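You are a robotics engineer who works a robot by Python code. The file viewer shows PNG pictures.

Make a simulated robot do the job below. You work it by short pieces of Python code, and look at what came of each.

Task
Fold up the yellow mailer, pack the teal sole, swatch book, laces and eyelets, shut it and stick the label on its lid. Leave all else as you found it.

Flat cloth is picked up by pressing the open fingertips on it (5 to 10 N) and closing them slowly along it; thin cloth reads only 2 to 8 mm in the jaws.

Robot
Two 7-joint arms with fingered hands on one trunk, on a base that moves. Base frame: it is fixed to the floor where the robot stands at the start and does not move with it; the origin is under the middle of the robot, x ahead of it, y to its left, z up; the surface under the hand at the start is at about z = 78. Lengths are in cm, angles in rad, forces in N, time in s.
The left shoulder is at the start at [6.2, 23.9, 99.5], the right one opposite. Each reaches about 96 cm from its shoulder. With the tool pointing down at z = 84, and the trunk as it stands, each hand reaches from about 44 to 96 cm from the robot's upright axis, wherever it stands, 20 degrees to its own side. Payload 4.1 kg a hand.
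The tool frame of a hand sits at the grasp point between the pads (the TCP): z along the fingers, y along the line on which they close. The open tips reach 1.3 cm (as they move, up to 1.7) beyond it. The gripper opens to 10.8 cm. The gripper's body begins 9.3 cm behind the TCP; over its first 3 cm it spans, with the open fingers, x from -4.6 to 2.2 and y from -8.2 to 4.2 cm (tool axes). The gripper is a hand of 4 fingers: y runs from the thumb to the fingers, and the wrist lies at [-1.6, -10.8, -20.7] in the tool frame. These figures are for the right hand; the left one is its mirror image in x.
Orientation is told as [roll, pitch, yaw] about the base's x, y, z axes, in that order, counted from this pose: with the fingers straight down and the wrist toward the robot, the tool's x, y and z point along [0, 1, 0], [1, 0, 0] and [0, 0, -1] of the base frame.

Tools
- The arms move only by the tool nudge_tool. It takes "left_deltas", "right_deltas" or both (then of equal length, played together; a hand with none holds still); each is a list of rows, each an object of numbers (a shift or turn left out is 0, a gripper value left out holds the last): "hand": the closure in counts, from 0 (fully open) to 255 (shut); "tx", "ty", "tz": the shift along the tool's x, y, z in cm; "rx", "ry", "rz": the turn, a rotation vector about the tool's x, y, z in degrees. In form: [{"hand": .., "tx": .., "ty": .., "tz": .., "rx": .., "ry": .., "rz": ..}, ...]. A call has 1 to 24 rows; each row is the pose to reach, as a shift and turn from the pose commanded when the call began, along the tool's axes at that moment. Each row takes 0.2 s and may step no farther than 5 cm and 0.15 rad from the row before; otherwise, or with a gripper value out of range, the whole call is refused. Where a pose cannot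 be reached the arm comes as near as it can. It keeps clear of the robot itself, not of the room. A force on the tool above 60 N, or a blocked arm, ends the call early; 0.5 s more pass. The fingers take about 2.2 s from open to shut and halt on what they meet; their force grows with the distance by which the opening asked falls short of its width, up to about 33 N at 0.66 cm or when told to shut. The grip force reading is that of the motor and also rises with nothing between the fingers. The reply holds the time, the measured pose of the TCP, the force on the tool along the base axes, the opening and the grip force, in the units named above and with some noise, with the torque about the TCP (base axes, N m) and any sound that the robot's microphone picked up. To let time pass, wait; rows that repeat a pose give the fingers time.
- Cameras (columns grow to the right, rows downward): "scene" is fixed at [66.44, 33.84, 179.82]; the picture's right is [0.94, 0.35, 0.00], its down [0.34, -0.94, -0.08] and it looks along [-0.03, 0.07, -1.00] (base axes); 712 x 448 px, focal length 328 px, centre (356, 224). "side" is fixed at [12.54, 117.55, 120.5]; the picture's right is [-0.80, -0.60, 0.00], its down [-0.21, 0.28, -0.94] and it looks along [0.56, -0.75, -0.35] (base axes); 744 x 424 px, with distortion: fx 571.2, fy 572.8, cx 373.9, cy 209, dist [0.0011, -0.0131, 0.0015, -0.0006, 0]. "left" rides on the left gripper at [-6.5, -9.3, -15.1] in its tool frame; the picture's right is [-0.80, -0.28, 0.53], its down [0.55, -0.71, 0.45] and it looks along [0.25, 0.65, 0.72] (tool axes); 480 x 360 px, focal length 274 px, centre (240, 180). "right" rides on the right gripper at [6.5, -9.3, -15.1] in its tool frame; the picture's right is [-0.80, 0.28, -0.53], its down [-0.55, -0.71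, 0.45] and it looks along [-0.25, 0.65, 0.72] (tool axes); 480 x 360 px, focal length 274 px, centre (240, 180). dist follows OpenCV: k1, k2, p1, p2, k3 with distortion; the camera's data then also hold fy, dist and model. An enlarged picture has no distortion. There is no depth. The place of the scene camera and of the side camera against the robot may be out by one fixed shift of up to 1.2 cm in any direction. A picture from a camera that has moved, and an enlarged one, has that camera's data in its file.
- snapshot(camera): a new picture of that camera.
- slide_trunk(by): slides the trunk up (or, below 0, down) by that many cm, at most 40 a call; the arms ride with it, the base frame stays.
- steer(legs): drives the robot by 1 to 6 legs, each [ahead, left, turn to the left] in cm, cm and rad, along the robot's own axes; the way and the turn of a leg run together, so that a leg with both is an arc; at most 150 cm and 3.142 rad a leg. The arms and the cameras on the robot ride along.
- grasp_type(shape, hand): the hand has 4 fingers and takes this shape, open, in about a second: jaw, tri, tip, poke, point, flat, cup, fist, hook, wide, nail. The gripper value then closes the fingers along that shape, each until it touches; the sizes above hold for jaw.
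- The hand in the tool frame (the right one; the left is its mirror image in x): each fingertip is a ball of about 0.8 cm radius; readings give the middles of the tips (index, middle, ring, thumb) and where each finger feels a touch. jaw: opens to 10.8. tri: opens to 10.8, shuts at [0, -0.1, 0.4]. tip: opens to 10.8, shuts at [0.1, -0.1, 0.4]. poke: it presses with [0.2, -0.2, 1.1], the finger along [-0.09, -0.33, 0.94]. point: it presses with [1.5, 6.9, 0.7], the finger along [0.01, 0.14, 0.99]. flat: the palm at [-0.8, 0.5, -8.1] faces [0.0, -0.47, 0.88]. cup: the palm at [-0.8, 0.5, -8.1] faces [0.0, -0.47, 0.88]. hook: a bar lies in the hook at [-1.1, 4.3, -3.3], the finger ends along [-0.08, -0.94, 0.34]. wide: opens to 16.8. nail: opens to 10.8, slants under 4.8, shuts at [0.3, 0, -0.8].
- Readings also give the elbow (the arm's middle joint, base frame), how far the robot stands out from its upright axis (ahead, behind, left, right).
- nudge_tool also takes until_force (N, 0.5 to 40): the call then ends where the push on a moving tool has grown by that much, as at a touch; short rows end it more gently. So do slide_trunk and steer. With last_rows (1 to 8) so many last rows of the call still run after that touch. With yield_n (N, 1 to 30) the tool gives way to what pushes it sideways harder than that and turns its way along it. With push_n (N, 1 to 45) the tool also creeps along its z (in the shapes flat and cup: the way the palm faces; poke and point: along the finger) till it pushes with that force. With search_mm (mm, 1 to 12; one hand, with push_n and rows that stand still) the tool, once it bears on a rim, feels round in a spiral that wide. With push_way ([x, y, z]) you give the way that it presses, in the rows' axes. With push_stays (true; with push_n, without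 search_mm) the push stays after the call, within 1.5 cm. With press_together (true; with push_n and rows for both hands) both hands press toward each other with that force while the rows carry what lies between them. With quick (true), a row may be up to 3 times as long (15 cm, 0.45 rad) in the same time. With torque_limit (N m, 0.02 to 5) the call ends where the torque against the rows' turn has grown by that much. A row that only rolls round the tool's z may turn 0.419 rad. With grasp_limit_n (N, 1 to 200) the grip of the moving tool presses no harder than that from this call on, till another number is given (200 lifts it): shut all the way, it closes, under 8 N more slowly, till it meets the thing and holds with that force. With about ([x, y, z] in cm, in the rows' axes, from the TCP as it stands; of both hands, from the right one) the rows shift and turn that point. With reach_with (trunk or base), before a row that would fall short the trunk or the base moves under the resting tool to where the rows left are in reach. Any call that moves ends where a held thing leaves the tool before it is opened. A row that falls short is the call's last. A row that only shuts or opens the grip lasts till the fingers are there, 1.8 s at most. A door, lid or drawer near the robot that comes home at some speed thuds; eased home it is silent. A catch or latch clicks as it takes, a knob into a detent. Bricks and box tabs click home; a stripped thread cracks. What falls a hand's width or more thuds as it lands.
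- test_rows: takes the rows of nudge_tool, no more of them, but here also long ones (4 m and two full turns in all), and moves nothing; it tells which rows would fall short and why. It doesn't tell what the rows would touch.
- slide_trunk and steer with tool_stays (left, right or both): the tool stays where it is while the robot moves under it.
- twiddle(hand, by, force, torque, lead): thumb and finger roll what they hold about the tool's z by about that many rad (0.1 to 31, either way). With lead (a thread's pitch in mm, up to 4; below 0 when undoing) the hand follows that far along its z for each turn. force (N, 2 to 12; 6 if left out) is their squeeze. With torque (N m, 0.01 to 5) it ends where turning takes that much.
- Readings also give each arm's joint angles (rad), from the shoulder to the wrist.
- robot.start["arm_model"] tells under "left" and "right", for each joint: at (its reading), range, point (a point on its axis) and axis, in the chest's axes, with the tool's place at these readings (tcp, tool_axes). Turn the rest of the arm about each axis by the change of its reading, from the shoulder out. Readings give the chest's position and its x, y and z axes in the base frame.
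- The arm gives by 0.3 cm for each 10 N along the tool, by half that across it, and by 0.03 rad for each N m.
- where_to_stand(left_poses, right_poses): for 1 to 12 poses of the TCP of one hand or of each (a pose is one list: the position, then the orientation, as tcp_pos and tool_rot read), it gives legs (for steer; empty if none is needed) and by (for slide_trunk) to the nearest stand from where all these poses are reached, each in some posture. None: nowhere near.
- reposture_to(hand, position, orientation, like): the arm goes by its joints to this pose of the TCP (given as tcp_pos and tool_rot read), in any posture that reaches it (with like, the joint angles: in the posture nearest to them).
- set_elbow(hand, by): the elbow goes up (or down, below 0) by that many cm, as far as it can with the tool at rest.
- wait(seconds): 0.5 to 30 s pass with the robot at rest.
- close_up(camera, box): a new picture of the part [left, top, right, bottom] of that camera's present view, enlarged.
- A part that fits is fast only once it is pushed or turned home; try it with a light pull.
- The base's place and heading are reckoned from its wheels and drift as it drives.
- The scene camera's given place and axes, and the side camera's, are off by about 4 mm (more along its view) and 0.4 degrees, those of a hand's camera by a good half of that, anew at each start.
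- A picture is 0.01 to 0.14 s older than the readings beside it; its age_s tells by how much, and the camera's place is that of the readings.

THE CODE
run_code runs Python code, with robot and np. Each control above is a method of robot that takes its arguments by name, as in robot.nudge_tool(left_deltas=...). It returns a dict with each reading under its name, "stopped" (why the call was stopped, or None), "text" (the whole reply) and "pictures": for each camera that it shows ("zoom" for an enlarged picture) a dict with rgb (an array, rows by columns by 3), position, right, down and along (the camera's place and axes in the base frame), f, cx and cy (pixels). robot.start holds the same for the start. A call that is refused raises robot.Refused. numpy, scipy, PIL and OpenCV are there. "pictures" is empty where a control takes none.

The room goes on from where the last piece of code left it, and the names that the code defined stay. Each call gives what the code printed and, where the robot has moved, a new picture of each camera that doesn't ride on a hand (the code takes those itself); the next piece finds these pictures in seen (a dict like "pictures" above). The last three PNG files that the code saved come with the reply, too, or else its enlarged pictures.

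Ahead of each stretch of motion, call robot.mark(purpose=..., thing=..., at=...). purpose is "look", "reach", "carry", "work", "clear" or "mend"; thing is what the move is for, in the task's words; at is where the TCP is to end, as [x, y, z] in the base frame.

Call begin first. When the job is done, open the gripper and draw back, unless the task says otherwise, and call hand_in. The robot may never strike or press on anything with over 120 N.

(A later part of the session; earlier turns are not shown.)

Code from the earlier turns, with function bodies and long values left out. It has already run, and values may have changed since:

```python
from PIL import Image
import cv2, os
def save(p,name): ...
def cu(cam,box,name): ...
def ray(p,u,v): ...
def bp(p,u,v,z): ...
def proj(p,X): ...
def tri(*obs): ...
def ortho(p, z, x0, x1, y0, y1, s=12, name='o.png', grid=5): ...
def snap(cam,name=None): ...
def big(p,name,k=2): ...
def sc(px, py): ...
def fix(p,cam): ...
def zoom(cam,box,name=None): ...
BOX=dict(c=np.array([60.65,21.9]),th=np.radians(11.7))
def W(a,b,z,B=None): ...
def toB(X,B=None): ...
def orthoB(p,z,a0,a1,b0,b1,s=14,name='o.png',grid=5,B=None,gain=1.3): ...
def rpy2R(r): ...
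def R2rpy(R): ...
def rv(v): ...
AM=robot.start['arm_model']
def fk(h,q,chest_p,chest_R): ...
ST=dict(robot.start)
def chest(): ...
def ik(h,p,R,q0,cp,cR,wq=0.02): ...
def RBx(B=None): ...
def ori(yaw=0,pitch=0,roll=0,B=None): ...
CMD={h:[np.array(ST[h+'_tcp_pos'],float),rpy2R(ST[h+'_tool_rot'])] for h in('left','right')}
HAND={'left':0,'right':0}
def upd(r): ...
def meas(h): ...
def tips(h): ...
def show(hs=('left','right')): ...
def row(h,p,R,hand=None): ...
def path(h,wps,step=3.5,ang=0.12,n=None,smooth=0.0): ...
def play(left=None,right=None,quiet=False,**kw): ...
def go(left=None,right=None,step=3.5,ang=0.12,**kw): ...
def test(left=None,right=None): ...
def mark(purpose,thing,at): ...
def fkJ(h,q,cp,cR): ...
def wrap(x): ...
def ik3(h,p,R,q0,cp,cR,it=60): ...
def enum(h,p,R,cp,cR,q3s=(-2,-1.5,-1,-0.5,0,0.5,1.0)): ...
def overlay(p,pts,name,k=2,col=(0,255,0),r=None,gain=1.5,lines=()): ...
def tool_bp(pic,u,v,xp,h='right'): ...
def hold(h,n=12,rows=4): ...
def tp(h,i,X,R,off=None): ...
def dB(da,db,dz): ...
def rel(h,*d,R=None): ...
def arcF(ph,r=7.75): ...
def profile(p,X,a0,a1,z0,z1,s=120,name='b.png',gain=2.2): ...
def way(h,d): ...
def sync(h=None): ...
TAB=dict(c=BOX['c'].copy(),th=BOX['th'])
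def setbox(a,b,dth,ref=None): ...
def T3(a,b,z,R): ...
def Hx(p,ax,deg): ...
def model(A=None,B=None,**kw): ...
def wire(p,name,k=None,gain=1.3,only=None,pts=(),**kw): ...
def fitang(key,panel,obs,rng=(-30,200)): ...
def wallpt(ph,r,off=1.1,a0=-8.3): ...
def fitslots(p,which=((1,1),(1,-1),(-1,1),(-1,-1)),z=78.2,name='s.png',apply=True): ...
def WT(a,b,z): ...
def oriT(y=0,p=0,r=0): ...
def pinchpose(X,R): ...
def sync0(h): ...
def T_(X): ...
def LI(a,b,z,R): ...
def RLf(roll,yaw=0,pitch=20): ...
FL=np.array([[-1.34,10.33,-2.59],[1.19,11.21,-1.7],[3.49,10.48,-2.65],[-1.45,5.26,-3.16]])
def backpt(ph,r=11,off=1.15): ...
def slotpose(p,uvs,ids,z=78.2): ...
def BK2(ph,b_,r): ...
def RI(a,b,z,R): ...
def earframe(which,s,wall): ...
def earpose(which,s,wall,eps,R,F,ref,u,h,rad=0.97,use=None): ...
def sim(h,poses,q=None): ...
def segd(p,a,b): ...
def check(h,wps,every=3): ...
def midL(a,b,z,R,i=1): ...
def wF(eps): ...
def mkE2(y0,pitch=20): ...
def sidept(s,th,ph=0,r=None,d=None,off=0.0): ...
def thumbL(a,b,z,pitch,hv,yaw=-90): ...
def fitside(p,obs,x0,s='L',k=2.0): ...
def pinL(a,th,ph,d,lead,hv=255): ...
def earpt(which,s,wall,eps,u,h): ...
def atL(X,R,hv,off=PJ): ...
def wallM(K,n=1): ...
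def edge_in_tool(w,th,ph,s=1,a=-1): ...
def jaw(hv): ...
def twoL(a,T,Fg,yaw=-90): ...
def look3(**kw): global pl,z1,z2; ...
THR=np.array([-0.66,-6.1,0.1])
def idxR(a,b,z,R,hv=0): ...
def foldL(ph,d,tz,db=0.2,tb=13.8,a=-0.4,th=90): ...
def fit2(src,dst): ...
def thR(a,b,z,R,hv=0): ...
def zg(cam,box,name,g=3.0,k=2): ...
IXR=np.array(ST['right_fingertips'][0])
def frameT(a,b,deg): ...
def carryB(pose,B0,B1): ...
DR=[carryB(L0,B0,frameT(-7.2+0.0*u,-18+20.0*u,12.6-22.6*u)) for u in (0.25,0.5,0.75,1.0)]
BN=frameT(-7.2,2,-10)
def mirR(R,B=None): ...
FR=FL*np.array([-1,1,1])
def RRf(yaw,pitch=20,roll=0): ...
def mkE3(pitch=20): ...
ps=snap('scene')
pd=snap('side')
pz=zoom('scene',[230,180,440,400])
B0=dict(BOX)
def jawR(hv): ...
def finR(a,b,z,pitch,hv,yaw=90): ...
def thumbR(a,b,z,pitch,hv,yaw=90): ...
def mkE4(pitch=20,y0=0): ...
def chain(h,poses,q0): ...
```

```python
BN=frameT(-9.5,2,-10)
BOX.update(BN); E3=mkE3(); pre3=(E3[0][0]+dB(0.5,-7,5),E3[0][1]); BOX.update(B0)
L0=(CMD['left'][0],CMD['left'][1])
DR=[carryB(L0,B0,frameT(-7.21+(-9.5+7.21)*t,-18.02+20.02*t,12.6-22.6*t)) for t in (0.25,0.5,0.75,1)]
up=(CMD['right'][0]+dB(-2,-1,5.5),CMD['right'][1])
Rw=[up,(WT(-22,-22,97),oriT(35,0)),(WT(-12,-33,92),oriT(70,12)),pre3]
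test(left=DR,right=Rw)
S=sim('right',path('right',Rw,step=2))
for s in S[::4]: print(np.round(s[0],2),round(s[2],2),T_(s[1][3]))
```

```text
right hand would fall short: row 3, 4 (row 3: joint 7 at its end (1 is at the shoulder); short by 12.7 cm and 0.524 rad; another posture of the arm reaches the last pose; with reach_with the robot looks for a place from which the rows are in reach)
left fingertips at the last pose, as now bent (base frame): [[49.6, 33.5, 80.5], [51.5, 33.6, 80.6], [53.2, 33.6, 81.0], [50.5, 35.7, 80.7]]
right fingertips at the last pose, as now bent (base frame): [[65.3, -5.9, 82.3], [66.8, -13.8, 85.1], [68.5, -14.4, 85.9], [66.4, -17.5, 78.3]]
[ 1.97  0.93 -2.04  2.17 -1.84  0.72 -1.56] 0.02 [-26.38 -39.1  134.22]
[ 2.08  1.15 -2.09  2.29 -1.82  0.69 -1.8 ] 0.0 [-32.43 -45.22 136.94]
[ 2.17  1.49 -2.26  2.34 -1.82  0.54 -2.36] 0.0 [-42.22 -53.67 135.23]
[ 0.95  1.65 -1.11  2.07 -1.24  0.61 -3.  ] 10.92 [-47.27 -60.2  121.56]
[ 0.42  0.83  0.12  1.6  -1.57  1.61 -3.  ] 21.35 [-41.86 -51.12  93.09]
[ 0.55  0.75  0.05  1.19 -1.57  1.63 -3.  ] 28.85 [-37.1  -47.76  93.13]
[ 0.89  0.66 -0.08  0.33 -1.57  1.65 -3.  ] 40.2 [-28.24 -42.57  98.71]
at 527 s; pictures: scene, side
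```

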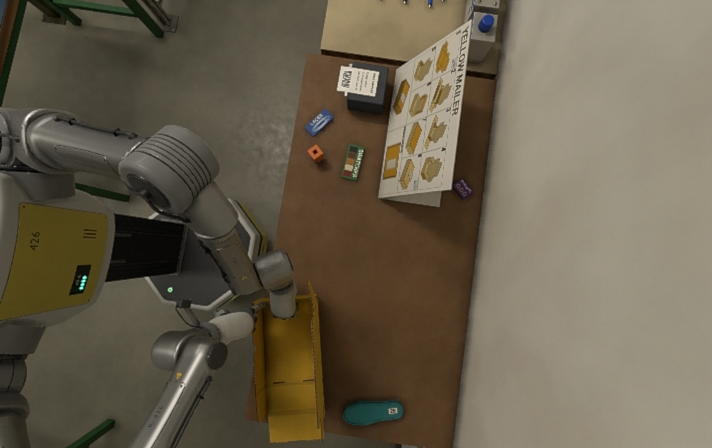

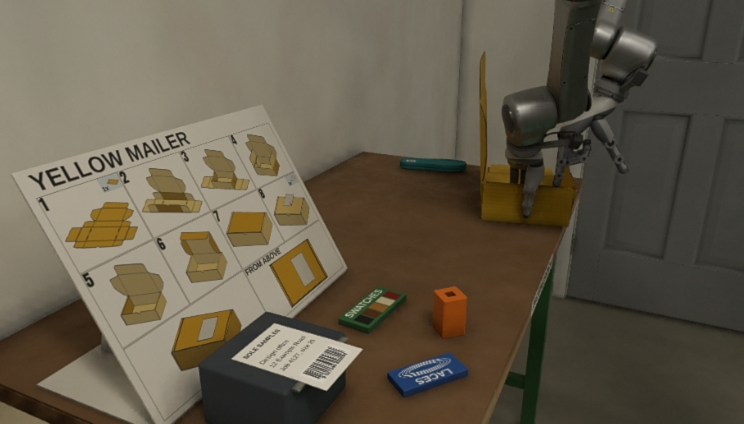

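```python
cp,cR=chest()
q0=sim('right',path('right',[up],step=2))[-1][0]
q1=chain('right',[pre3],[1.25,1.05,-2.08,1.26,0.3,0.85,0.85])[0][0]; print(q0,q1)
def eul(R):
    M=RBx(TAB).T@R; return np.round(M[:,1],2),np.round(M[:,2],2)
JP=[]
for t in np.linspace(0,1,11)[1:]:
    q=q0+(q1-q0)*t; p,R,pts,_=fk('right',q,cp,cR); JP.append((p,R)); print(round(t,1),T_(p),*eul(R),'wrist',T_(pts[5]))
test(right=[up]+JP[:-1]+[pre3])
```

```text
[ 2.04942151  1.01189294 -2.04596277  2.21971006 -1.737935    0.7369636  -1.64273273] [ 1.21  1.18 -1.94  1.19  0.1   1.    0.99]
0.1 [-20.8   -9.1   92.73] [ 0.87 -0.19 -0.45] [-0.37  0.34 -0.86] wrist [-22.97 -15.64 115.1 ]
0.2 [-18.3   -8.96  91.97] [ 0.59 -0.5  -0.64] [-0.31  0.59 -0.75] wrist [-19.44 -16.73 114.03]
0.3 [-15.26  -9.66  91.02] [ 0.16 -0.63 -0.76] [-0.14  0.74 -0.65] wrist [-15.84 -18.52 112.68]
0.4 [-12.08 -11.34  89.75] [-0.3  -0.57 -0.77] [ 0.09  0.79 -0.61] wrist [-12.32 -21.07 111.04]
0.5 [ -9.15 -13.93  88.15] [-0.67 -0.31 -0.67] [ 0.3   0.72 -0.63] wrist [ -9.08 -24.42 109.09]
0.6 [ -6.74 -17.24  86.37] [-0.88  0.06 -0.47] [ 0.42  0.58 -0.7 ] wrist [ -6.29 -28.54 106.86]
0.7 [ -4.92 -21.    84.57] [-0.86  0.46 -0.23] [ 0.43  0.42 -0.8 ] wrist [ -4.16 -33.38 104.43]
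0.8 [ -3.61 -25.03  82.99] [-0.63  0.77  0.02] [ 0.35  0.31 -0.89] wrist [ -2.83 -38.85 101.87]
0.9 [ -2.58 -29.29  81.78] [-0.26  0.94  0.22] [ 0.21  0.27 -0.94] wrist [ -2.45 -44.79  99.32]
1.0 [ -1.66 -33.87  81.06] [0.16 0.93 0.34] [ 0.06  0.33 -0.94] wrist [ -3.09 -51.04  96.91]
right hand would fall short: row 8, 9, 10, 11 (row 8: joint 7 at its end (1 is at the shoulder); short by 1.7 cm and 2.217 rad; another posture of the arm reaches the last pose; with reach_with the robot looks for a place from which the rows are in reach)
right fingertips at the last pose, as now bent (base frame): [[65.3, -5.9, 82.3], [66.8, -13.8, 85.1], [68.5, -14.4, 85.9], [66.4, -17.5, 78.3]]
at 527 s; pictures: scene, side
```

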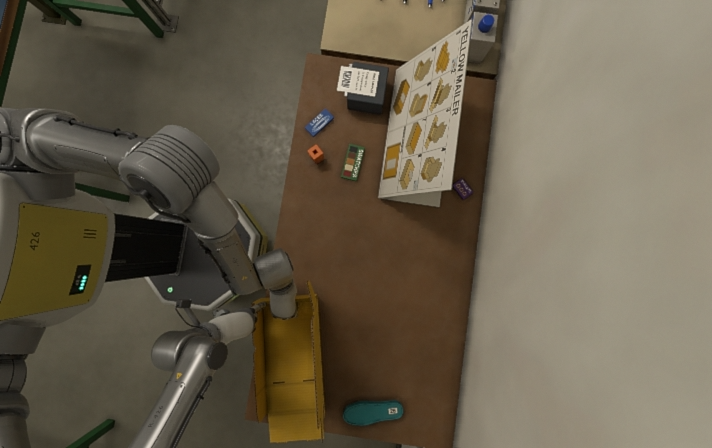

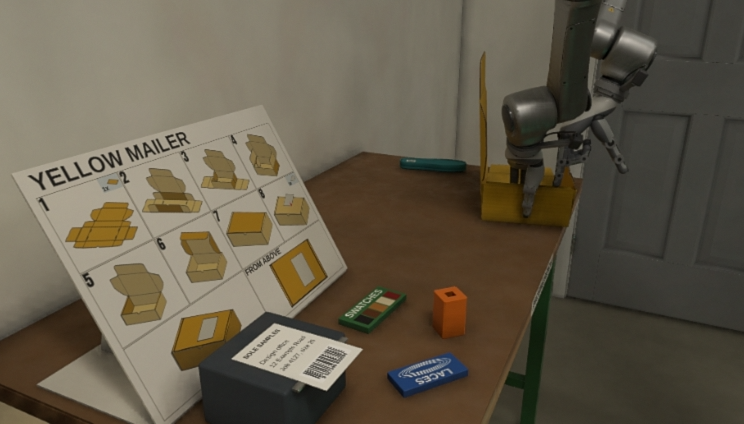

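```python
ret=(WT(-25,-30,98),CMD['right'][1])
rp=path('right',[up],step=2.5)
save_c=CMD['right']; CMD['right']=[up[0],up[1]]; rp2=path('right',[ret],step=2.5); CMD['right']=save_c
lp=path('left',DR,step=2.0,ang=0.05)
lp=[(CMD['left'][0],CMD['left'][1],255)]*3+lp
test(left=DR,right=[up,ret])
mark('carry','yellow mailer',DR[-1][0])
r=play(left=lp,right=rp+rp2,grasp_limit_n=200)
BOX.update(BN)
pz=zoom('scene',[220,170,420,380]); fitslots(pz,which=((1,-1),(-1,-1)),apply=False); wire(pz,'a.png')
orthoB(pz,78.2,-28,12,-35,25,s=16,name='c.png',B=TAB)
```

```text
Traceback (most recent call last):
  File "code151", line 7, in <module>
    test(left=DR,right=[up,ret])
    ~~~~^^^^^^^^^^^^^^^^^^^^^^^^
  File "code10", line 75, in test
    r=robot.test_rows(**a); print(r['text'])
Refused: give rows for one hand, or as many for the one as for the other
at 527 s; pictures: none, as the robot has not moved
```

```python
r=robot.test_rows(right_deltas=[row('right',w[0],w[1]) for w in (up,ret)]); print(r['text'].split('\n')[0])
r2=robot.test_rows(left_deltas=[row('left',w[0],w[1]) for w in DR]); print(r2['text'].split('\n')[0])
if 'would fall short' not in r['text'] and 'would fall short' not in r2['text']:
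    mark('carry','yellow mailer',DR[-1][0])
    r=play(left=lp,right=rp+rp2,grasp_limit_n=200)
    BOX.update(BN)
    pz=zoom('scene',[220,170,420,380]); fitslots(pz,which=((1,-1),(-1,-1)),apply=False); wire(pz,'a.png')
    orthoB(pz,78.2,-28,12,-35,25,s=16,name='c.png',B=TAB)
```

```text
every row is in reach
every row is in reach
t 531.3 stopped: None
left box [ 7.33 32.15 80.94] cmd [ 7.23 32.22 80.94] F(box) [ 0.1 -0.  -0.1] w 0.77 grip 32.4 q [ 1.57  0.95 -1.82  1.76  2.3  -0.69 -1.17] elb [ -3.  64. 122.]
   tips [[5.71, 31.33, 80.46], [7.6, 30.57, 80.74], [9.31, 29.96, 81.06], [7.36, 32.72, 80.79]]
right box [-19.52  -7.89  98.31] cmd [-19.98  -7.81  98.  ] F(box) [ 0.1 -0.4 -0.6] w 9.98 grip 0.0 q [ 2.06  1.76 -2.12  2.22 -1.42  0.94 -2.57] elb [-50. -30. 130.]
   tips [[-13.78, -7.84, 96.09], [-18.41, -9.53, 103.06], [-18.54, -11.42, 103.87], [-25.41, -8.62, 99.92]]
   > left_touch: [[-1.06, 1.1, 0.42], [0.95, 0.92, 0.19], [2.62, 0.62, -0.1], [-0.12, 0.01, 0.22]]
   > left joints allow a turn about the tool's z of: [2.618, -0.873]
   > right joints allow a turn about the tool's z of: [5.76, -0.175]
slot 1 -1 [1.67 0.47] len 2.3 w 0.6
slot -1 -1 [ 1.71 -0.28] len 2.25 w 0.55
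at 532 s; pictures: scene, side, s.png, a.png, c.png
```

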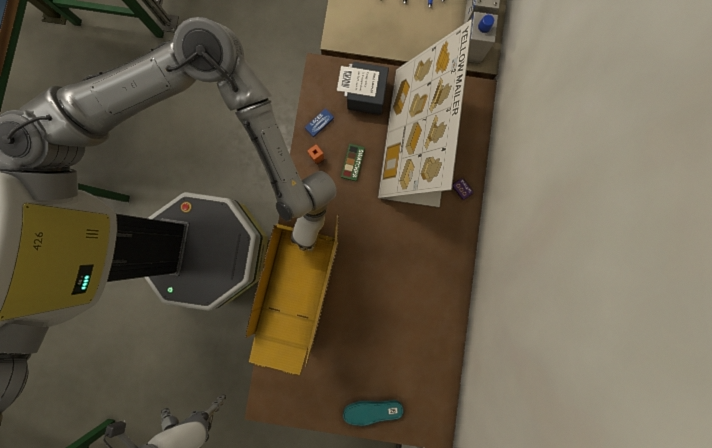

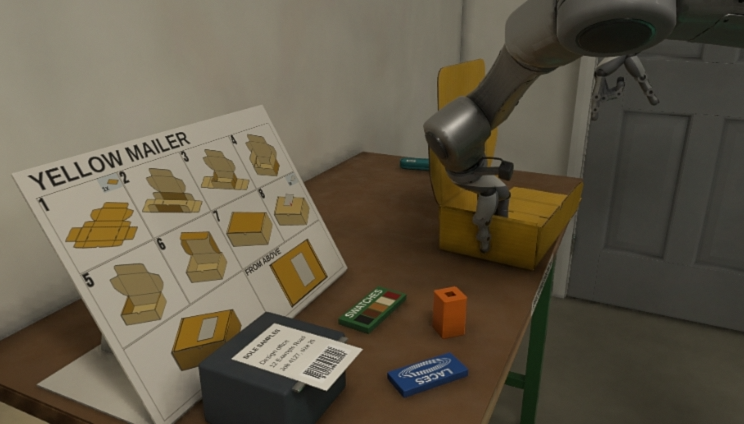

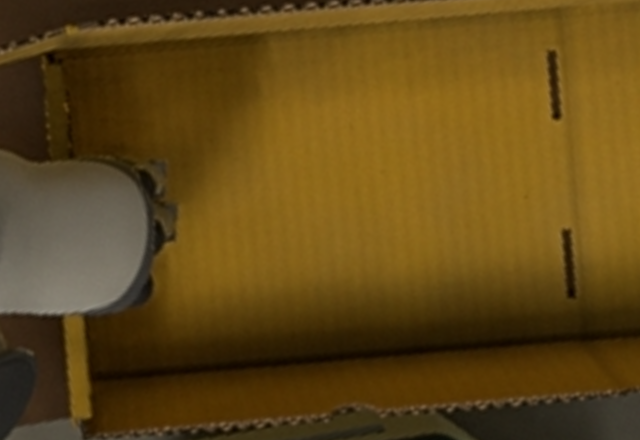

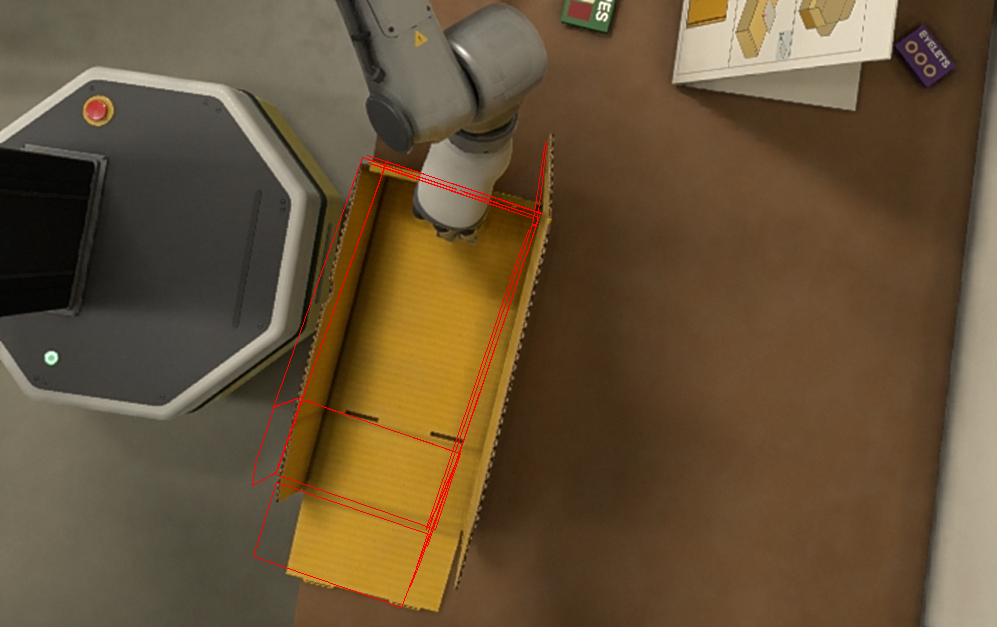

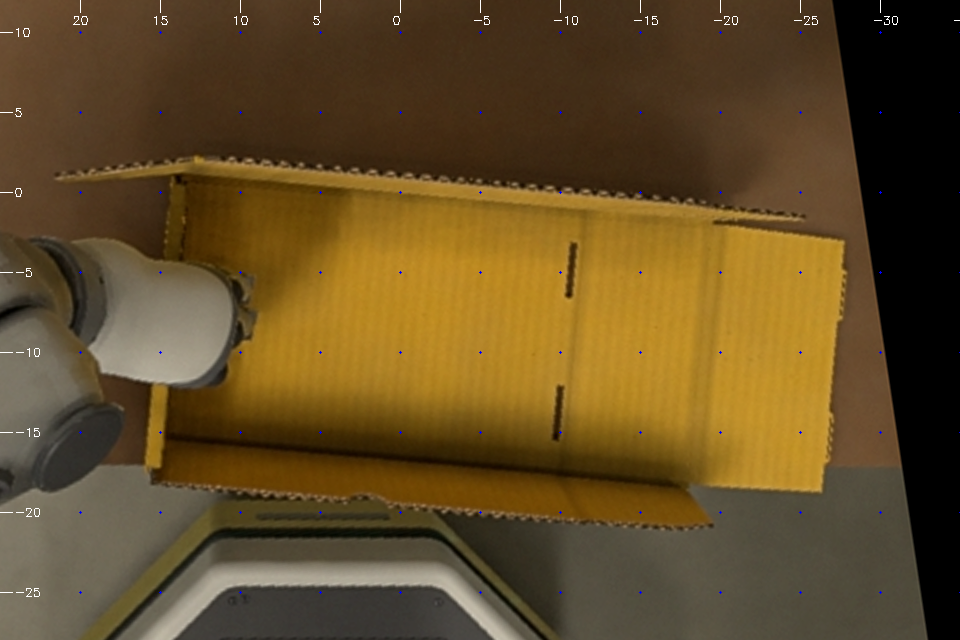

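```python
setbox(1.25,0,5.0); fitslots(pz,which=((1,-1),(-1,-1)))
wire(pz,'a.png')
print(T_(W(-7.9,-29,78)), toB(meas('left')[0]))
```

```text
BOX in table frame [-8.27  1.78] -5.0
slot 1 -1 [-0.06  0.08] len 3.45 w 0.5
slot -1 -1 [-0.01  0.11] len 3.45 w 0.45
BOX in table frame [-8.24  1.88] -5.24
[-18.76 -26.28  78.  ] [-0.01926606 13.12884348 80.94      ]
at 532 s; pictures: s.png, a.png
```

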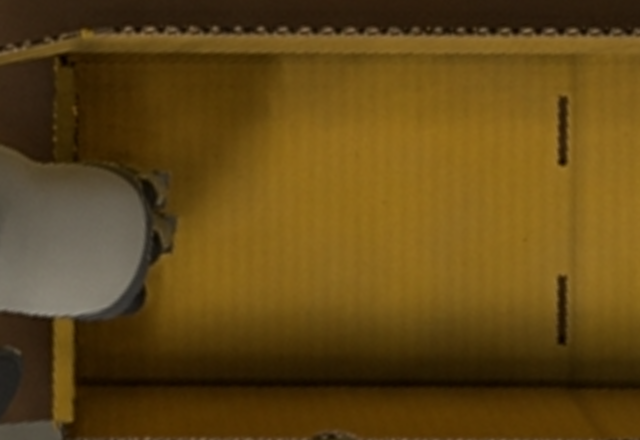

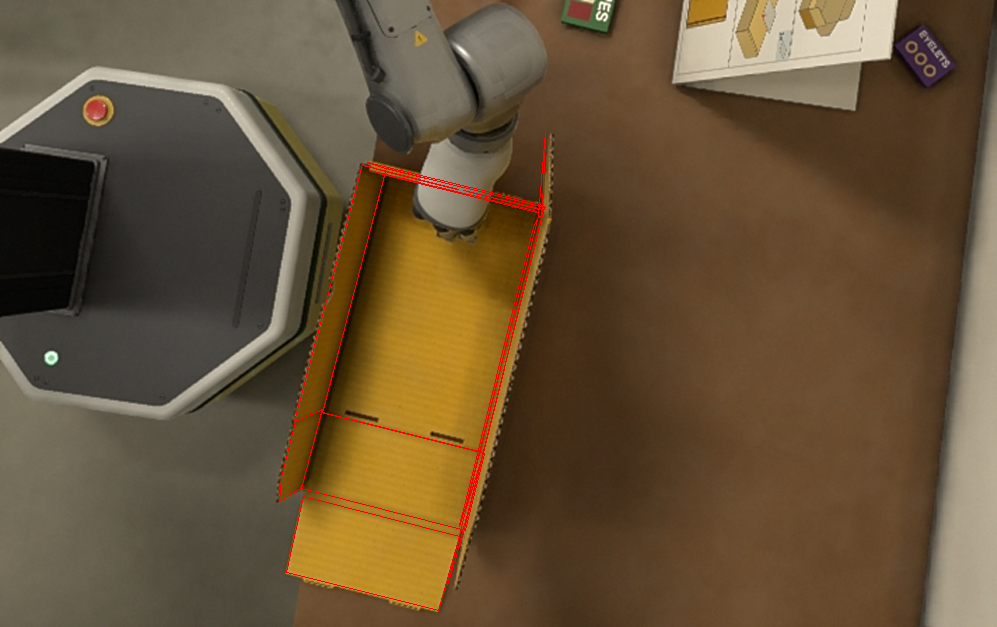

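```python
B1=dict(BOX); end=carryB(CMD['left'],B1,BN)
mark('carry','yellow mailer',end[0])
go(left=[end],step=1.0,ang=0.03,quiet=True)
BOX.update(BN)
pz=zoom('scene',[220,170,420,380]); fitslots(pz,which=((1,-1),(-1,-1)))
print(T_(W(-7.9,-29,78)))
Rl=ori(-90,0); p0=toB(CMD['left'][0])
mark('reach','yellow mailer (hold its floor down)',W(0,5.3,79.4))
play(left=[(CMD['left'][0],CMD['left'][1],190)],quiet=True)
go(left=[(W(p0[0],p0[1],85),CMD['left'][1],120),(W(0,12.0,88.3),Rl,60),(W(0,7.0,88.4),Rl,40),(W(0,5.3,86.5),Rl,40),(W(0,5.3,80.3),Rl,40)],step=2.2)
pl=snap('left'); wire(pl,'b.png',pts=tips('left'))
```

```text
slot 1 -1 [0.05 0.07] len 3.45 w 0.5
slot -1 -1 [0.34 0.  ] len 2.95 w 0.45
[-22.32 -25.19  78.  ]
t 539.5 stopped: None
left box [-0.01  5.29 80.26] cmd [ 0.   5.3 80.3] F(box) [ 0.1  0.1 -0.3] w 9.25 grip 0.0 q [ 1.59  0.82 -1.84  1.79  2.27 -0.54 -1.  ] elb [-19.  35. 121.]
   tips [[-0.99, 0.02, 79.82], [0.93, -0.01, 79.89], [2.65, 0.01, 80.3], [0.59, 10.59, 79.94]]
   > left joints allow a turn about the tool's z of: [2.793, -0.873]
at 540 s; pictures: scene, side, s.png, b.png
```

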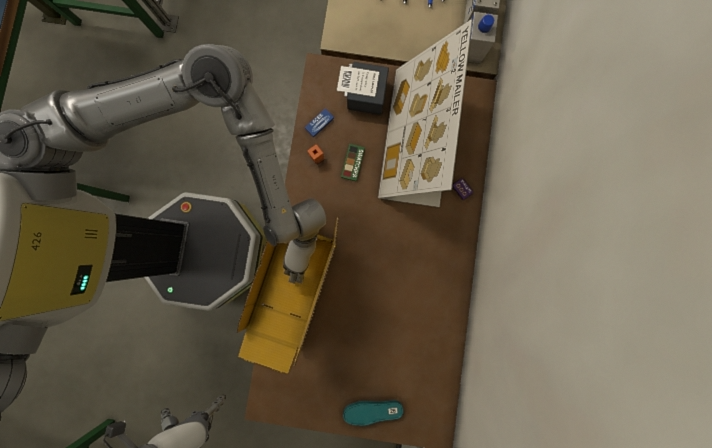

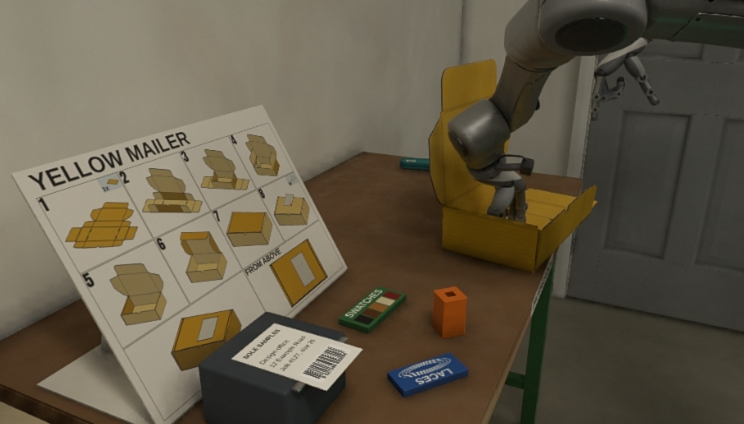

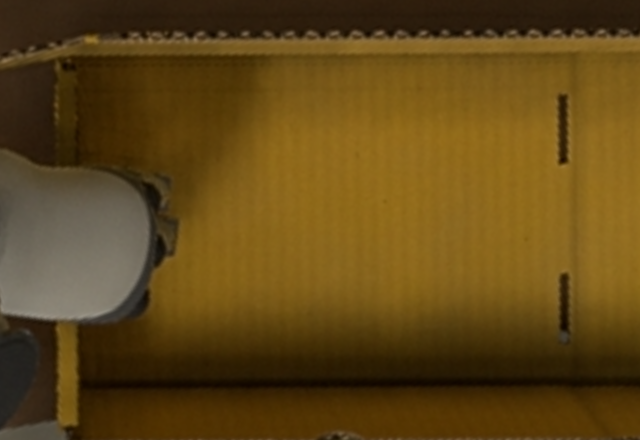

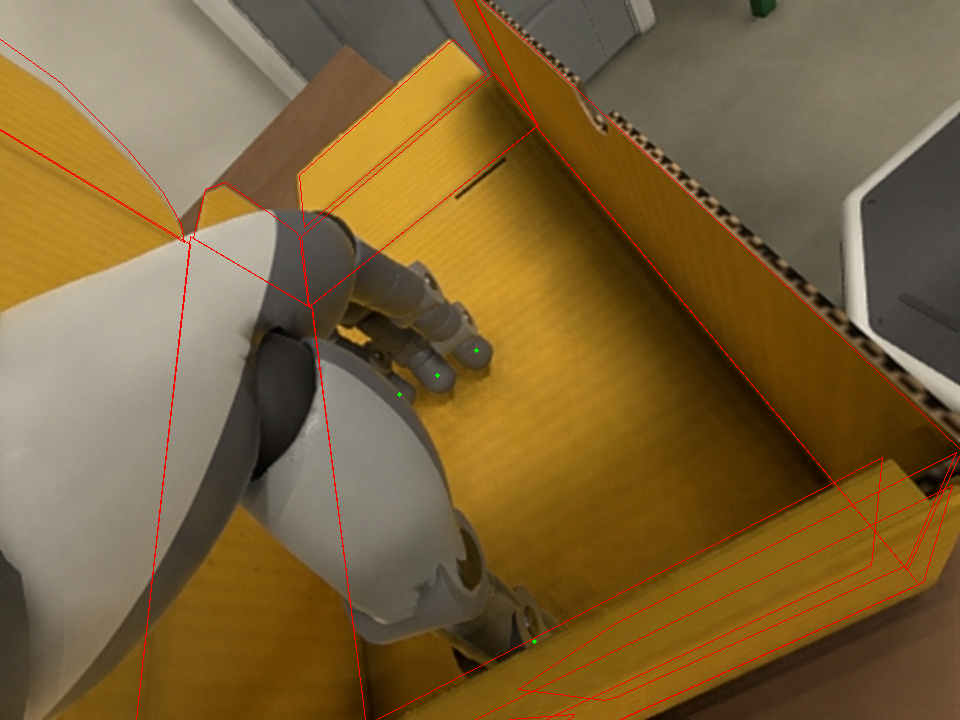

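```python
mark('work','yellow mailer (hold its floor down)',W(0,5.3,79.3))
go(left=[(W(0,5.3,79.5),Rl)],quiet=True)
hold('left',16,4)
E3=mkE3(); E4=mkE4()
pre3=(E3[0][0]+dB(0.5,-10,9),E3[0][1])
q1=chain('right',[pre3],[1.25,1.05,-2.08,1.26,0.3,0.85,0.85])[0][0]; print(q1,T_(pre3[0]))
q0=np.array(ST['right_joint angles']); cp,cR=chest()
for t in np.linspace(0,1,11)[1:]:
    q=q0+(q1-q0)*t; p,R,pts,_=fk('right',q,cp,cR); print(round(t,1),np.round(toB(p)),'tip',np.round(toB(p+R@FR[1])),'cam',np.round(toB(p+R@np.array([6.5,-9.3,-15.1]))))
```

```text
t 543.4 stopped: None
left box [ 0.1   5.28 79.58] cmd [ 0.13  5.26 79.02] F(box) [-1.3  0.8 16. ] w 9.03 grip 0.0 q [ 1.56  0.82 -1.83  1.78  2.26 -0.52 -1.01] elb [-19.  35. 120.]
   tips [[-0.84, -0.01, 79.18], [0.88, 0.04, 79.29], [2.79, 0.0, 79.7], [0.68, 10.63, 79.2]]
   > left_mean force: [-1.05, 0.74, 12.82]
   > left_still pressing with: 16
   > left_touch: [-, [1.08, 5.25, 1.18], -, [0.29, -6.06, 1.1]]
   > right_mean force: [-0.14, -0.34, -0.14]
   > left joints allow a turn about the tool's z of: [2.793, -0.873]
[ 1.25  1.25 -1.94  1.2   0.07  1.08  1.03] [ -2.27 -36.76  85.09]
0.1 [ -8. -33.  98.] tip [  2. -34.  94.] cam [ -8. -31. 117.]
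0.2 [ -6. -31.  98.] tip [  2. -37.  92.] cam [ -1. -32. 117.]
0.3 [ -2. -31.  98.] tip [  1. -38.  90.] cam [  5. -36. 115.]
0.4 [  2. -31.  97.] tip [ -1. -37.  88.] cam [ 10. -40. 112.]
0.5 [  5. -31.  95.] tip [ -2. -36.  88.] cam [ 12. -44. 108.]
0.6 [  8. -33.  93.] tip [ -2. -33.  89.] cam [ 12. -48. 104.]
0.7 [ 10. -34.  91.] tip [ -0. -30.  89.] cam [ 11. -51. 100.]
0.8 [ 12. -35.  89.] tip [  4. -28.  90.] cam [  9. -52.  98.]
0.9 [ 13. -36.  87.] tip [  9. -26.  91.] cam [  8. -51.  96.]
1.0 [ 14. -37.  85.] tip [ 15. -27.  90.] cam [  7. -51.  96.]
at 544 s; pictures: scene, side
```

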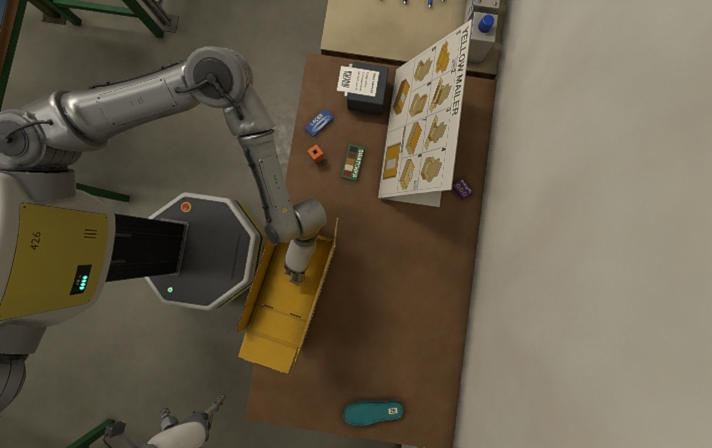

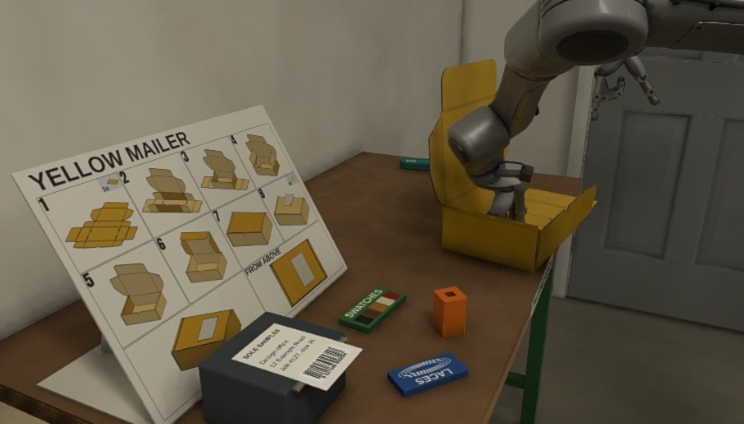

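```python
mark('reach','yellow mailer back-right ear',pre3[0])
r=robot.grasp_type(shape='flat',hand='right'); upd(r); HAND['right']=0
r=robot.reposture_to(hand='right',position=[float(x) for x in pre3[0]],orientation=[float(x) for x in R2rpy(pre3[1])],like=[float(x) for x in q1]); upd(r); sync0('right'); show()
print(ST['right_fingertips'])
for w in E3: print(np.round(toB(w[0]+FR@w[1].T),1).tolist())
S=sim('right',path('right',E3,step=2)); print(max(s[2] for s in S), np.round(S[-1][0],2))
test(right=E3)
pr=snap('right'); wire(pr,'b.png',pts=tips('right'))
```

```text
t 550.1 stopped: None
left box [ 0.18  4.99 79.5 ] cmd [ 0.13  5.26 79.02] F(box) [-0.7 -2.  15.1] w 8.69 grip 0.6 q [ 1.57  0.82 -1.84  1.78  2.25 -0.52 -1.  ] elb [-19.  35. 121.]
   tips [[-0.7, -0.23, 79.12], [1.03, -0.14, 79.13], [2.86, -0.29, 79.57], [0.69, 9.81, 79.16]]
right box [ 13.96 -36.97  85.16] cmd [ 13.96 -36.97  85.16] F(box) [-0.4 -0.4  0.7] w 0.0 grip 0.1 q [ 1.24  1.27 -1.91  1.21  0.04  1.08  1.04] elb [-15. -60. 117.]
   tips [[12.66, -28.16, 90.56], [15.11, -26.82, 91.02], [17.34, -27.85, 91.19], [12.56, -32.98, 89.86]]
   > left_still pressing with: 16
   > left_touch: [-, [1.06, 5.21, 1.25], -, [0.19, -5.5, 1.17]]
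[[1.24, 10.13, -2.08], [-1.22, 11.53, -2.06], [-3.45, 10.61, -2.57], [1.37, 5.36, -3.06]]
[[12.0, -18.1, 82.1], [14.5, -17.0, 81.5], [16.8, -18.0, 82.2], [11.9, -23.1, 80.9]]
[[8.6, -18.7, 82.3], [11.2, -17.6, 81.8], [13.5, -18.6, 82.4], [8.5, -23.7, 81.1]]
[[6.5, -18.3, 82.4], [9.0, -17.2, 81.9], [11.3, -18.2, 82.6], [6.4, -23.3, 81.2]]
[[4.6, -17.2, 82.6], [7.2, -16.0, 82.0], [9.5, -17.1, 82.7], [4.5, -22.1, 81.4]]
[[1.6, -16.3, 82.8], [4.2, -15.1, 82.3], [6.5, -16.2, 83.0], [1.5, -21.2, 81.6]]
[[1.2, -14.5, 82.9], [3.7, -13.4, 82.3], [6.0, -14.5, 83.0], [0.9, -19.4, 81.7]]
[[0.5, -12.3, 82.9], [3.1, -11.4, 82.4], [5.3, -12.7, 83.0], [-0.2, -17.2, 81.7]]
[[-0.4, -9.4, 82.5], [2.3, -8.8, 82.0], [4.4, -10.3, 82.6], [-1.5, -14.2, 81.3]]
[[0.3, -7.5, 82.4], [3.0, -7.1, 81.9], [5.0, -8.7, 82.6], [-1.2, -12.3, 81.2]]
[[1.2, -6.3, 82.4], [3.9, -6.0, 81.9], [5.8, -7.7, 82.5], [-0.5, -10.9, 81.2]]
[[2.0, -5.7, 82.3], [4.7, -5.5, 81.8], [6.5, -7.2, 82.4], [0.2, -10.3, 81.1]]
0.00089867642402155 [ 0.81  1.13 -1.49  2.01  0.09 -0.16  0.99]
every row is in reach
right fingertips at the last pose, as now bent (base frame): [[53.2, 16.3, 81.9], [55.9, 16.8, 82.3], [57.8, 15.1, 82.4], [51.5, 12.0, 81.1]]
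at 550 s; pictures: scene, side, b.png
```

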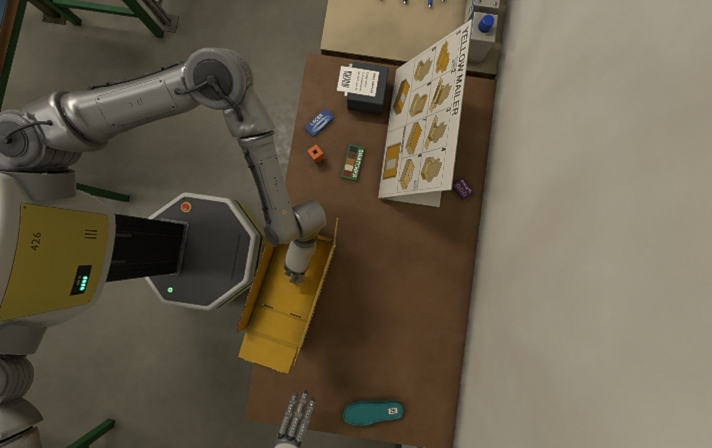

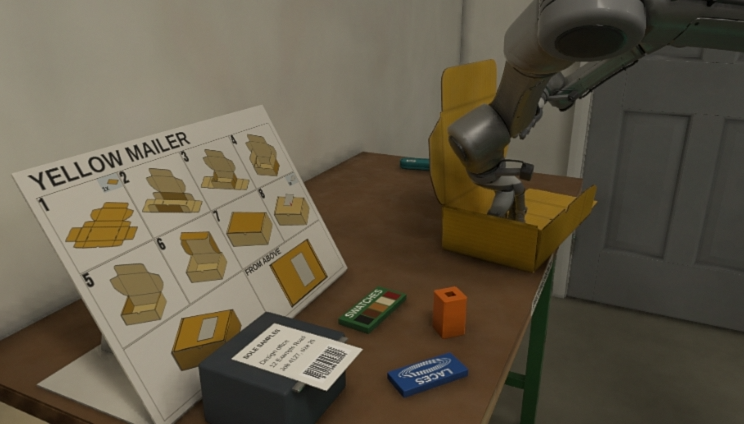

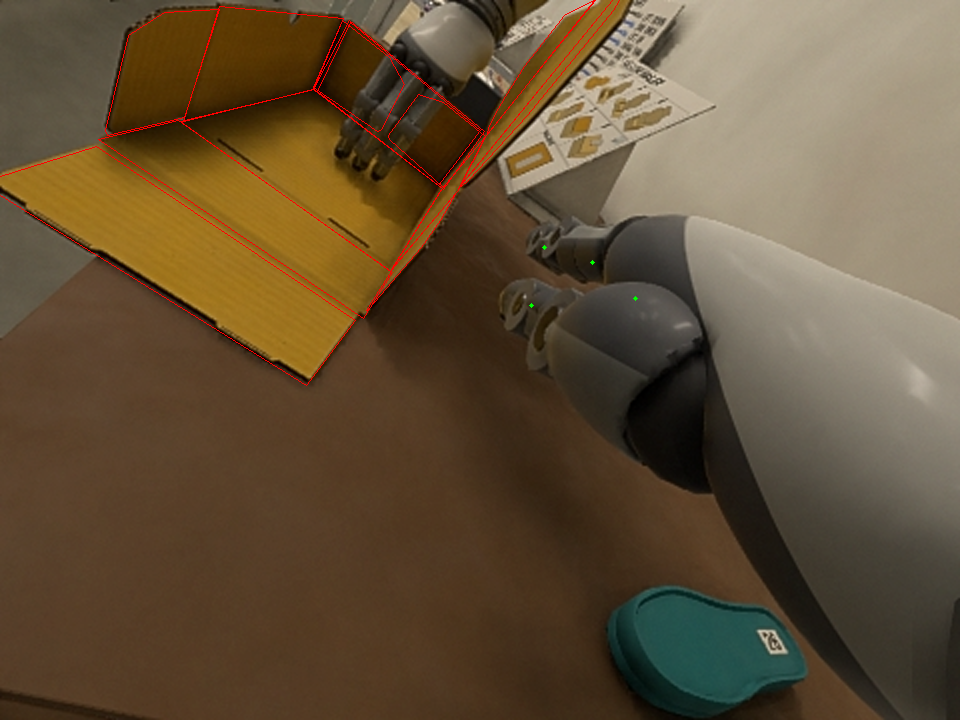

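```python
mark('reach','yellow mailer back-right ear',E3[0][0])
go(right=[(E3[0][0]+dB(0.3,-3.5,1.5),E3[0][1]),E3[0]],step=2.5,quiet=True)
mark('work','yellow mailer back-right ear',E3[-1][0])
r=go(right=E3[1:8],step=1.3,ang=0.06)
pl=snap('left'); wire(pl,'a.png',pts=tips('right'),eKR=128)
if np.linalg.norm(ST['right_contact_force'])<8:
    r=go(right=E3[8:],step=0.7,ang=0.04,until_force=10)
pl=snap('left'); wire(pl,'b.png',pts=tips('right'),eKR=165)
pz=zoom('scene',[220,220,380,380]); wire(pz,'c.png',eKR=165)
```

```text
t 555.4 stopped: None
right box [ -1.07 -18.09  76.53] cmd [ -0.9  -18.28  76.52] F(box) [-0.4 -1.2  0.9] w 10.37 grip 0.0 q [ 0.87  1.23 -1.59  1.97  0.04  0.08  0.99] elb [-18. -61. 108.]
   tips [[-0.35, -9.08, 82.56], [2.33, -8.49, 82.44], [4.29, -10.06, 82.6], [-1.52, -13.92, 81.26]]
   > left_still pressing with: 16
   > left_touch: [-, [1.09, 5.07, 1.36], -, [0.17, -5.48, 1.23]]
   > right_touch: [-, -, [-4.03, 11.34, -2.51], -]
   > right joints allow a turn about the tool's z of: [2.269, -4.712]
t 557.6 stopped: None
right box [  0.02 -14.26  76.35] cmd [  0.21 -14.42  76.37] F(box) [ 0.2 -0.1 -0.6] w 10.37 grip 0.0 q [ 0.81  1.13 -1.49  2.01  0.04 -0.16  1.04] elb [-17. -59. 105.]
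   tips [[1.95, -5.4, 82.33], [4.69, -5.17, 82.2], [6.42, -7.0, 82.37], [0.13, -10.04, 81.06]]
   > left_still pressing with: 16
   > left_touch: [-, [1.08, 5.19, 1.31], -, [0.21, -5.44, 1.15]]
   > right_touch: [-, -, [-3.98, 11.44, -2.51], -]
   > right joints allow a turn about the tool's z of: [2.094, -4.887]
at 558 s; pictures: scene, side, a.png, b.png, c.png
```

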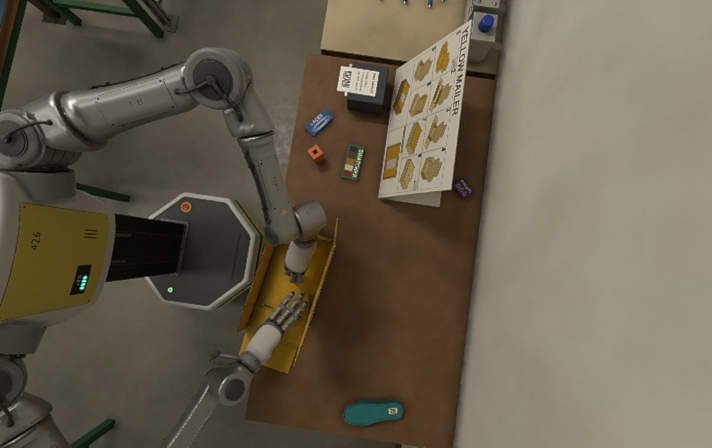

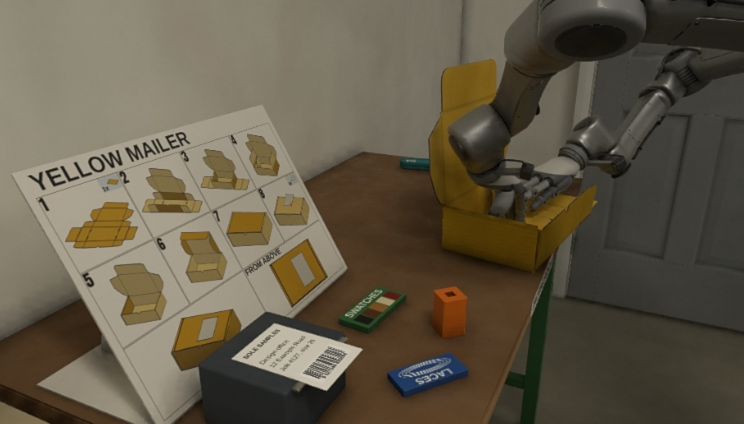

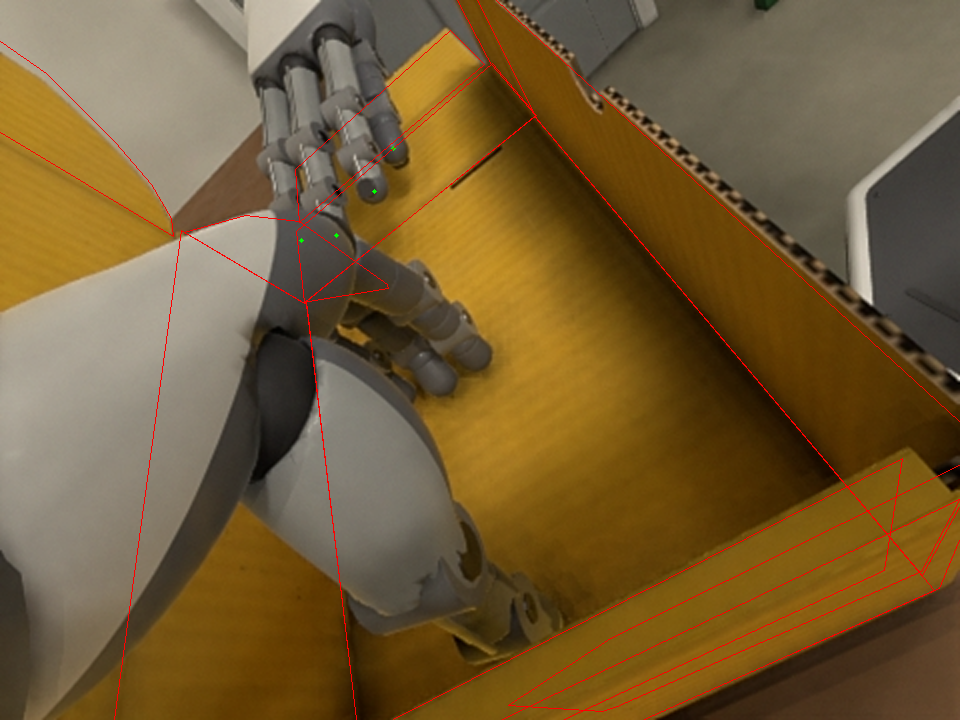

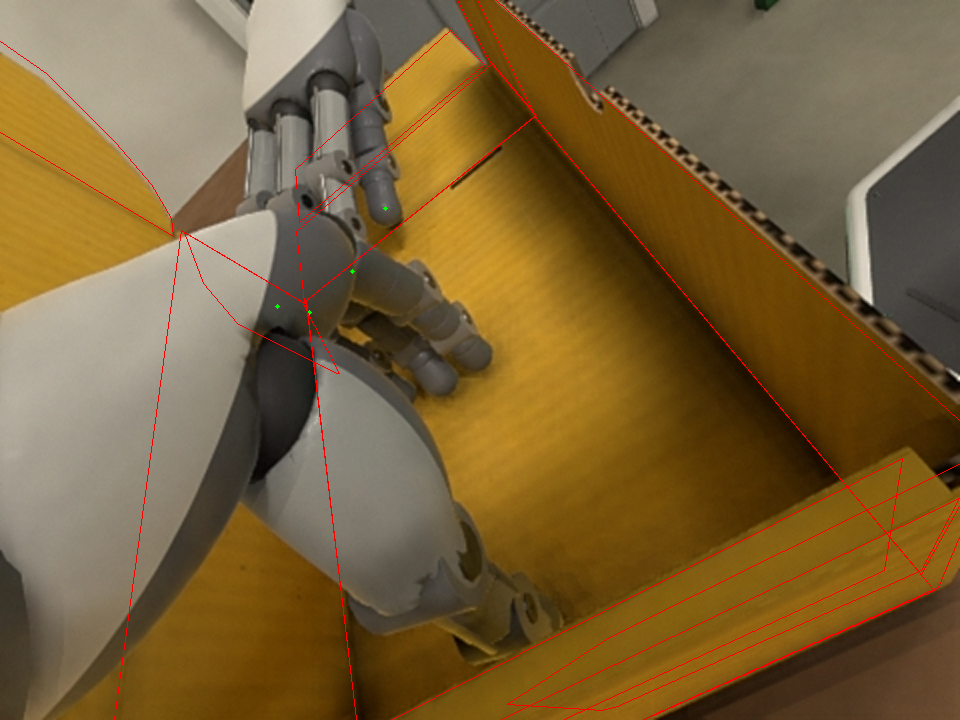

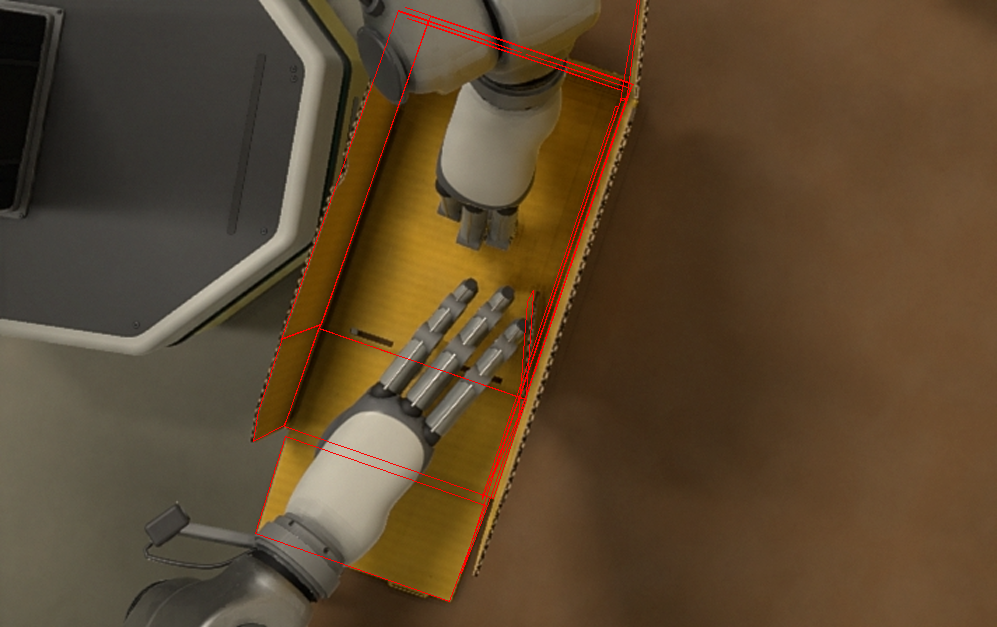

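```python
def midR(a,b,z,R,i=1): return (W(a,b,z)-R@FR[i],R)
for w in E4: print(np.round(toB(w[0]+FR@w[1].T),1).tolist())
tr=[midR(1.5,-11,84,RRf(12)),midR(-4,-16,88.2,RRf(5)),midR(-13,-18,88.0,RRf(0)),midR(-14.5,-17.5,85,RRf(0)),E4[0]]
r=robot.test_rows(right_deltas=[row('right',w[0],w[1]) for w in tr+E4[1:]]); print(r['text'].split('\n')[0])
if 'would fall short' not in r['text']:
    upd(robot.wait(seconds=2))
    mark('reach','yellow mailer front-right ear',E4[0][0])
    go(right=tr,step=2.5,quiet=True)
    pz=zoom('scene',[220,220,380,380]); wire(pz,'c.png',eKR=95,pts=tips('right')); show()
```

```text
[[-15.8, -18.5, 82.2], [-13.3, -17.4, 81.7], [-11.0, -18.4, 82.3], [-16.0, -23.5, 81.0]]
[[-13.4, -18.9, 82.4], [-10.9, -17.8, 81.9], [-8.6, -18.8, 82.5], [-13.6, -23.9, 81.2]]
[[-11.3, -18.4, 82.5], [-8.8, -17.3, 82.0], [-6.5, -18.3, 82.6], [-11.4, -23.4, 81.3]]
[[-9.5, -17.3, 82.6], [-6.9, -16.2, 82.0], [-4.6, -17.2, 82.7], [-9.6, -22.3, 81.4]]
[[-6.9, -16.2, 83.0], [-4.4, -15.1, 82.5], [-2.1, -16.1, 83.1], [-7.0, -21.2, 81.8]]
[[-6.3, -14.6, 83.0], [-3.7, -13.4, 82.4], [-1.4, -14.4, 83.1], [-6.4, -19.5, 81.8]]
[[-5.5, -12.6, 83.0], [-3.0, -11.4, 82.5], [-0.6, -12.3, 83.1], [-5.4, -17.6, 81.8]]
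[[-4.2, -10.1, 82.4], [-1.8, -8.8, 81.9], [0.6, -9.6, 82.5], [-3.9, -15.1, 81.2]]
[[-4.9, -8.7, 82.4], [-2.6, -7.2, 81.8], [-0.2, -7.8, 82.5], [-4.2, -13.6, 81.2]]
[[-5.7, -7.6, 82.3], [-3.5, -5.9, 81.8], [-1.1, -6.4, 82.4], [-4.7, -12.5, 81.1]]
[[-6.5, -7.1, 82.2], [-4.4, -5.4, 81.7], [-1.9, -5.7, 82.4], [-5.3, -11.9, 81.0]]
every row is in reach
t 562.7 stopped: None
left box [ 0.18  4.99 79.51] cmd [ 0.13  5.26 79.02] F(box) [-1.2 -2.2 15.2] w 9.0 grip 0.5 q [ 1.57  0.81 -1.84  1.78  2.25 -0.52 -1.  ] elb [-19.  35. 121.]
   tips [[-0.7, -0.24, 79.12], [1.03, -0.15, 79.13], [2.86, -0.3, 79.57], [0.89, 9.91, 79.07]]
right box [-14.7  -27.02  76.38] cmd [-14.5  -27.35  76.26] F(box) [-0.4 -0.1 -0.3] w 10.37 grip 0.1 q [ 0.69  1.5  -1.65  2.19 -0.03  0.26  0.73] elb [-26. -68. 113.]
   tips [[-15.91, -18.04, 82.37], [-13.42, -16.89, 82.25], [-11.2, -18.15, 82.07], [-16.04, -23.02, 81.09]]
   > left_still pressing with: 16
   > left_touch: [-, [1.1, 5.17, 1.23], -, [0.21, -5.43, 1.22]]
   > right joints allow a turn about the tool's z of: [1.222, -4.014]
at 563 s; pictures: scene, side, c.png
```

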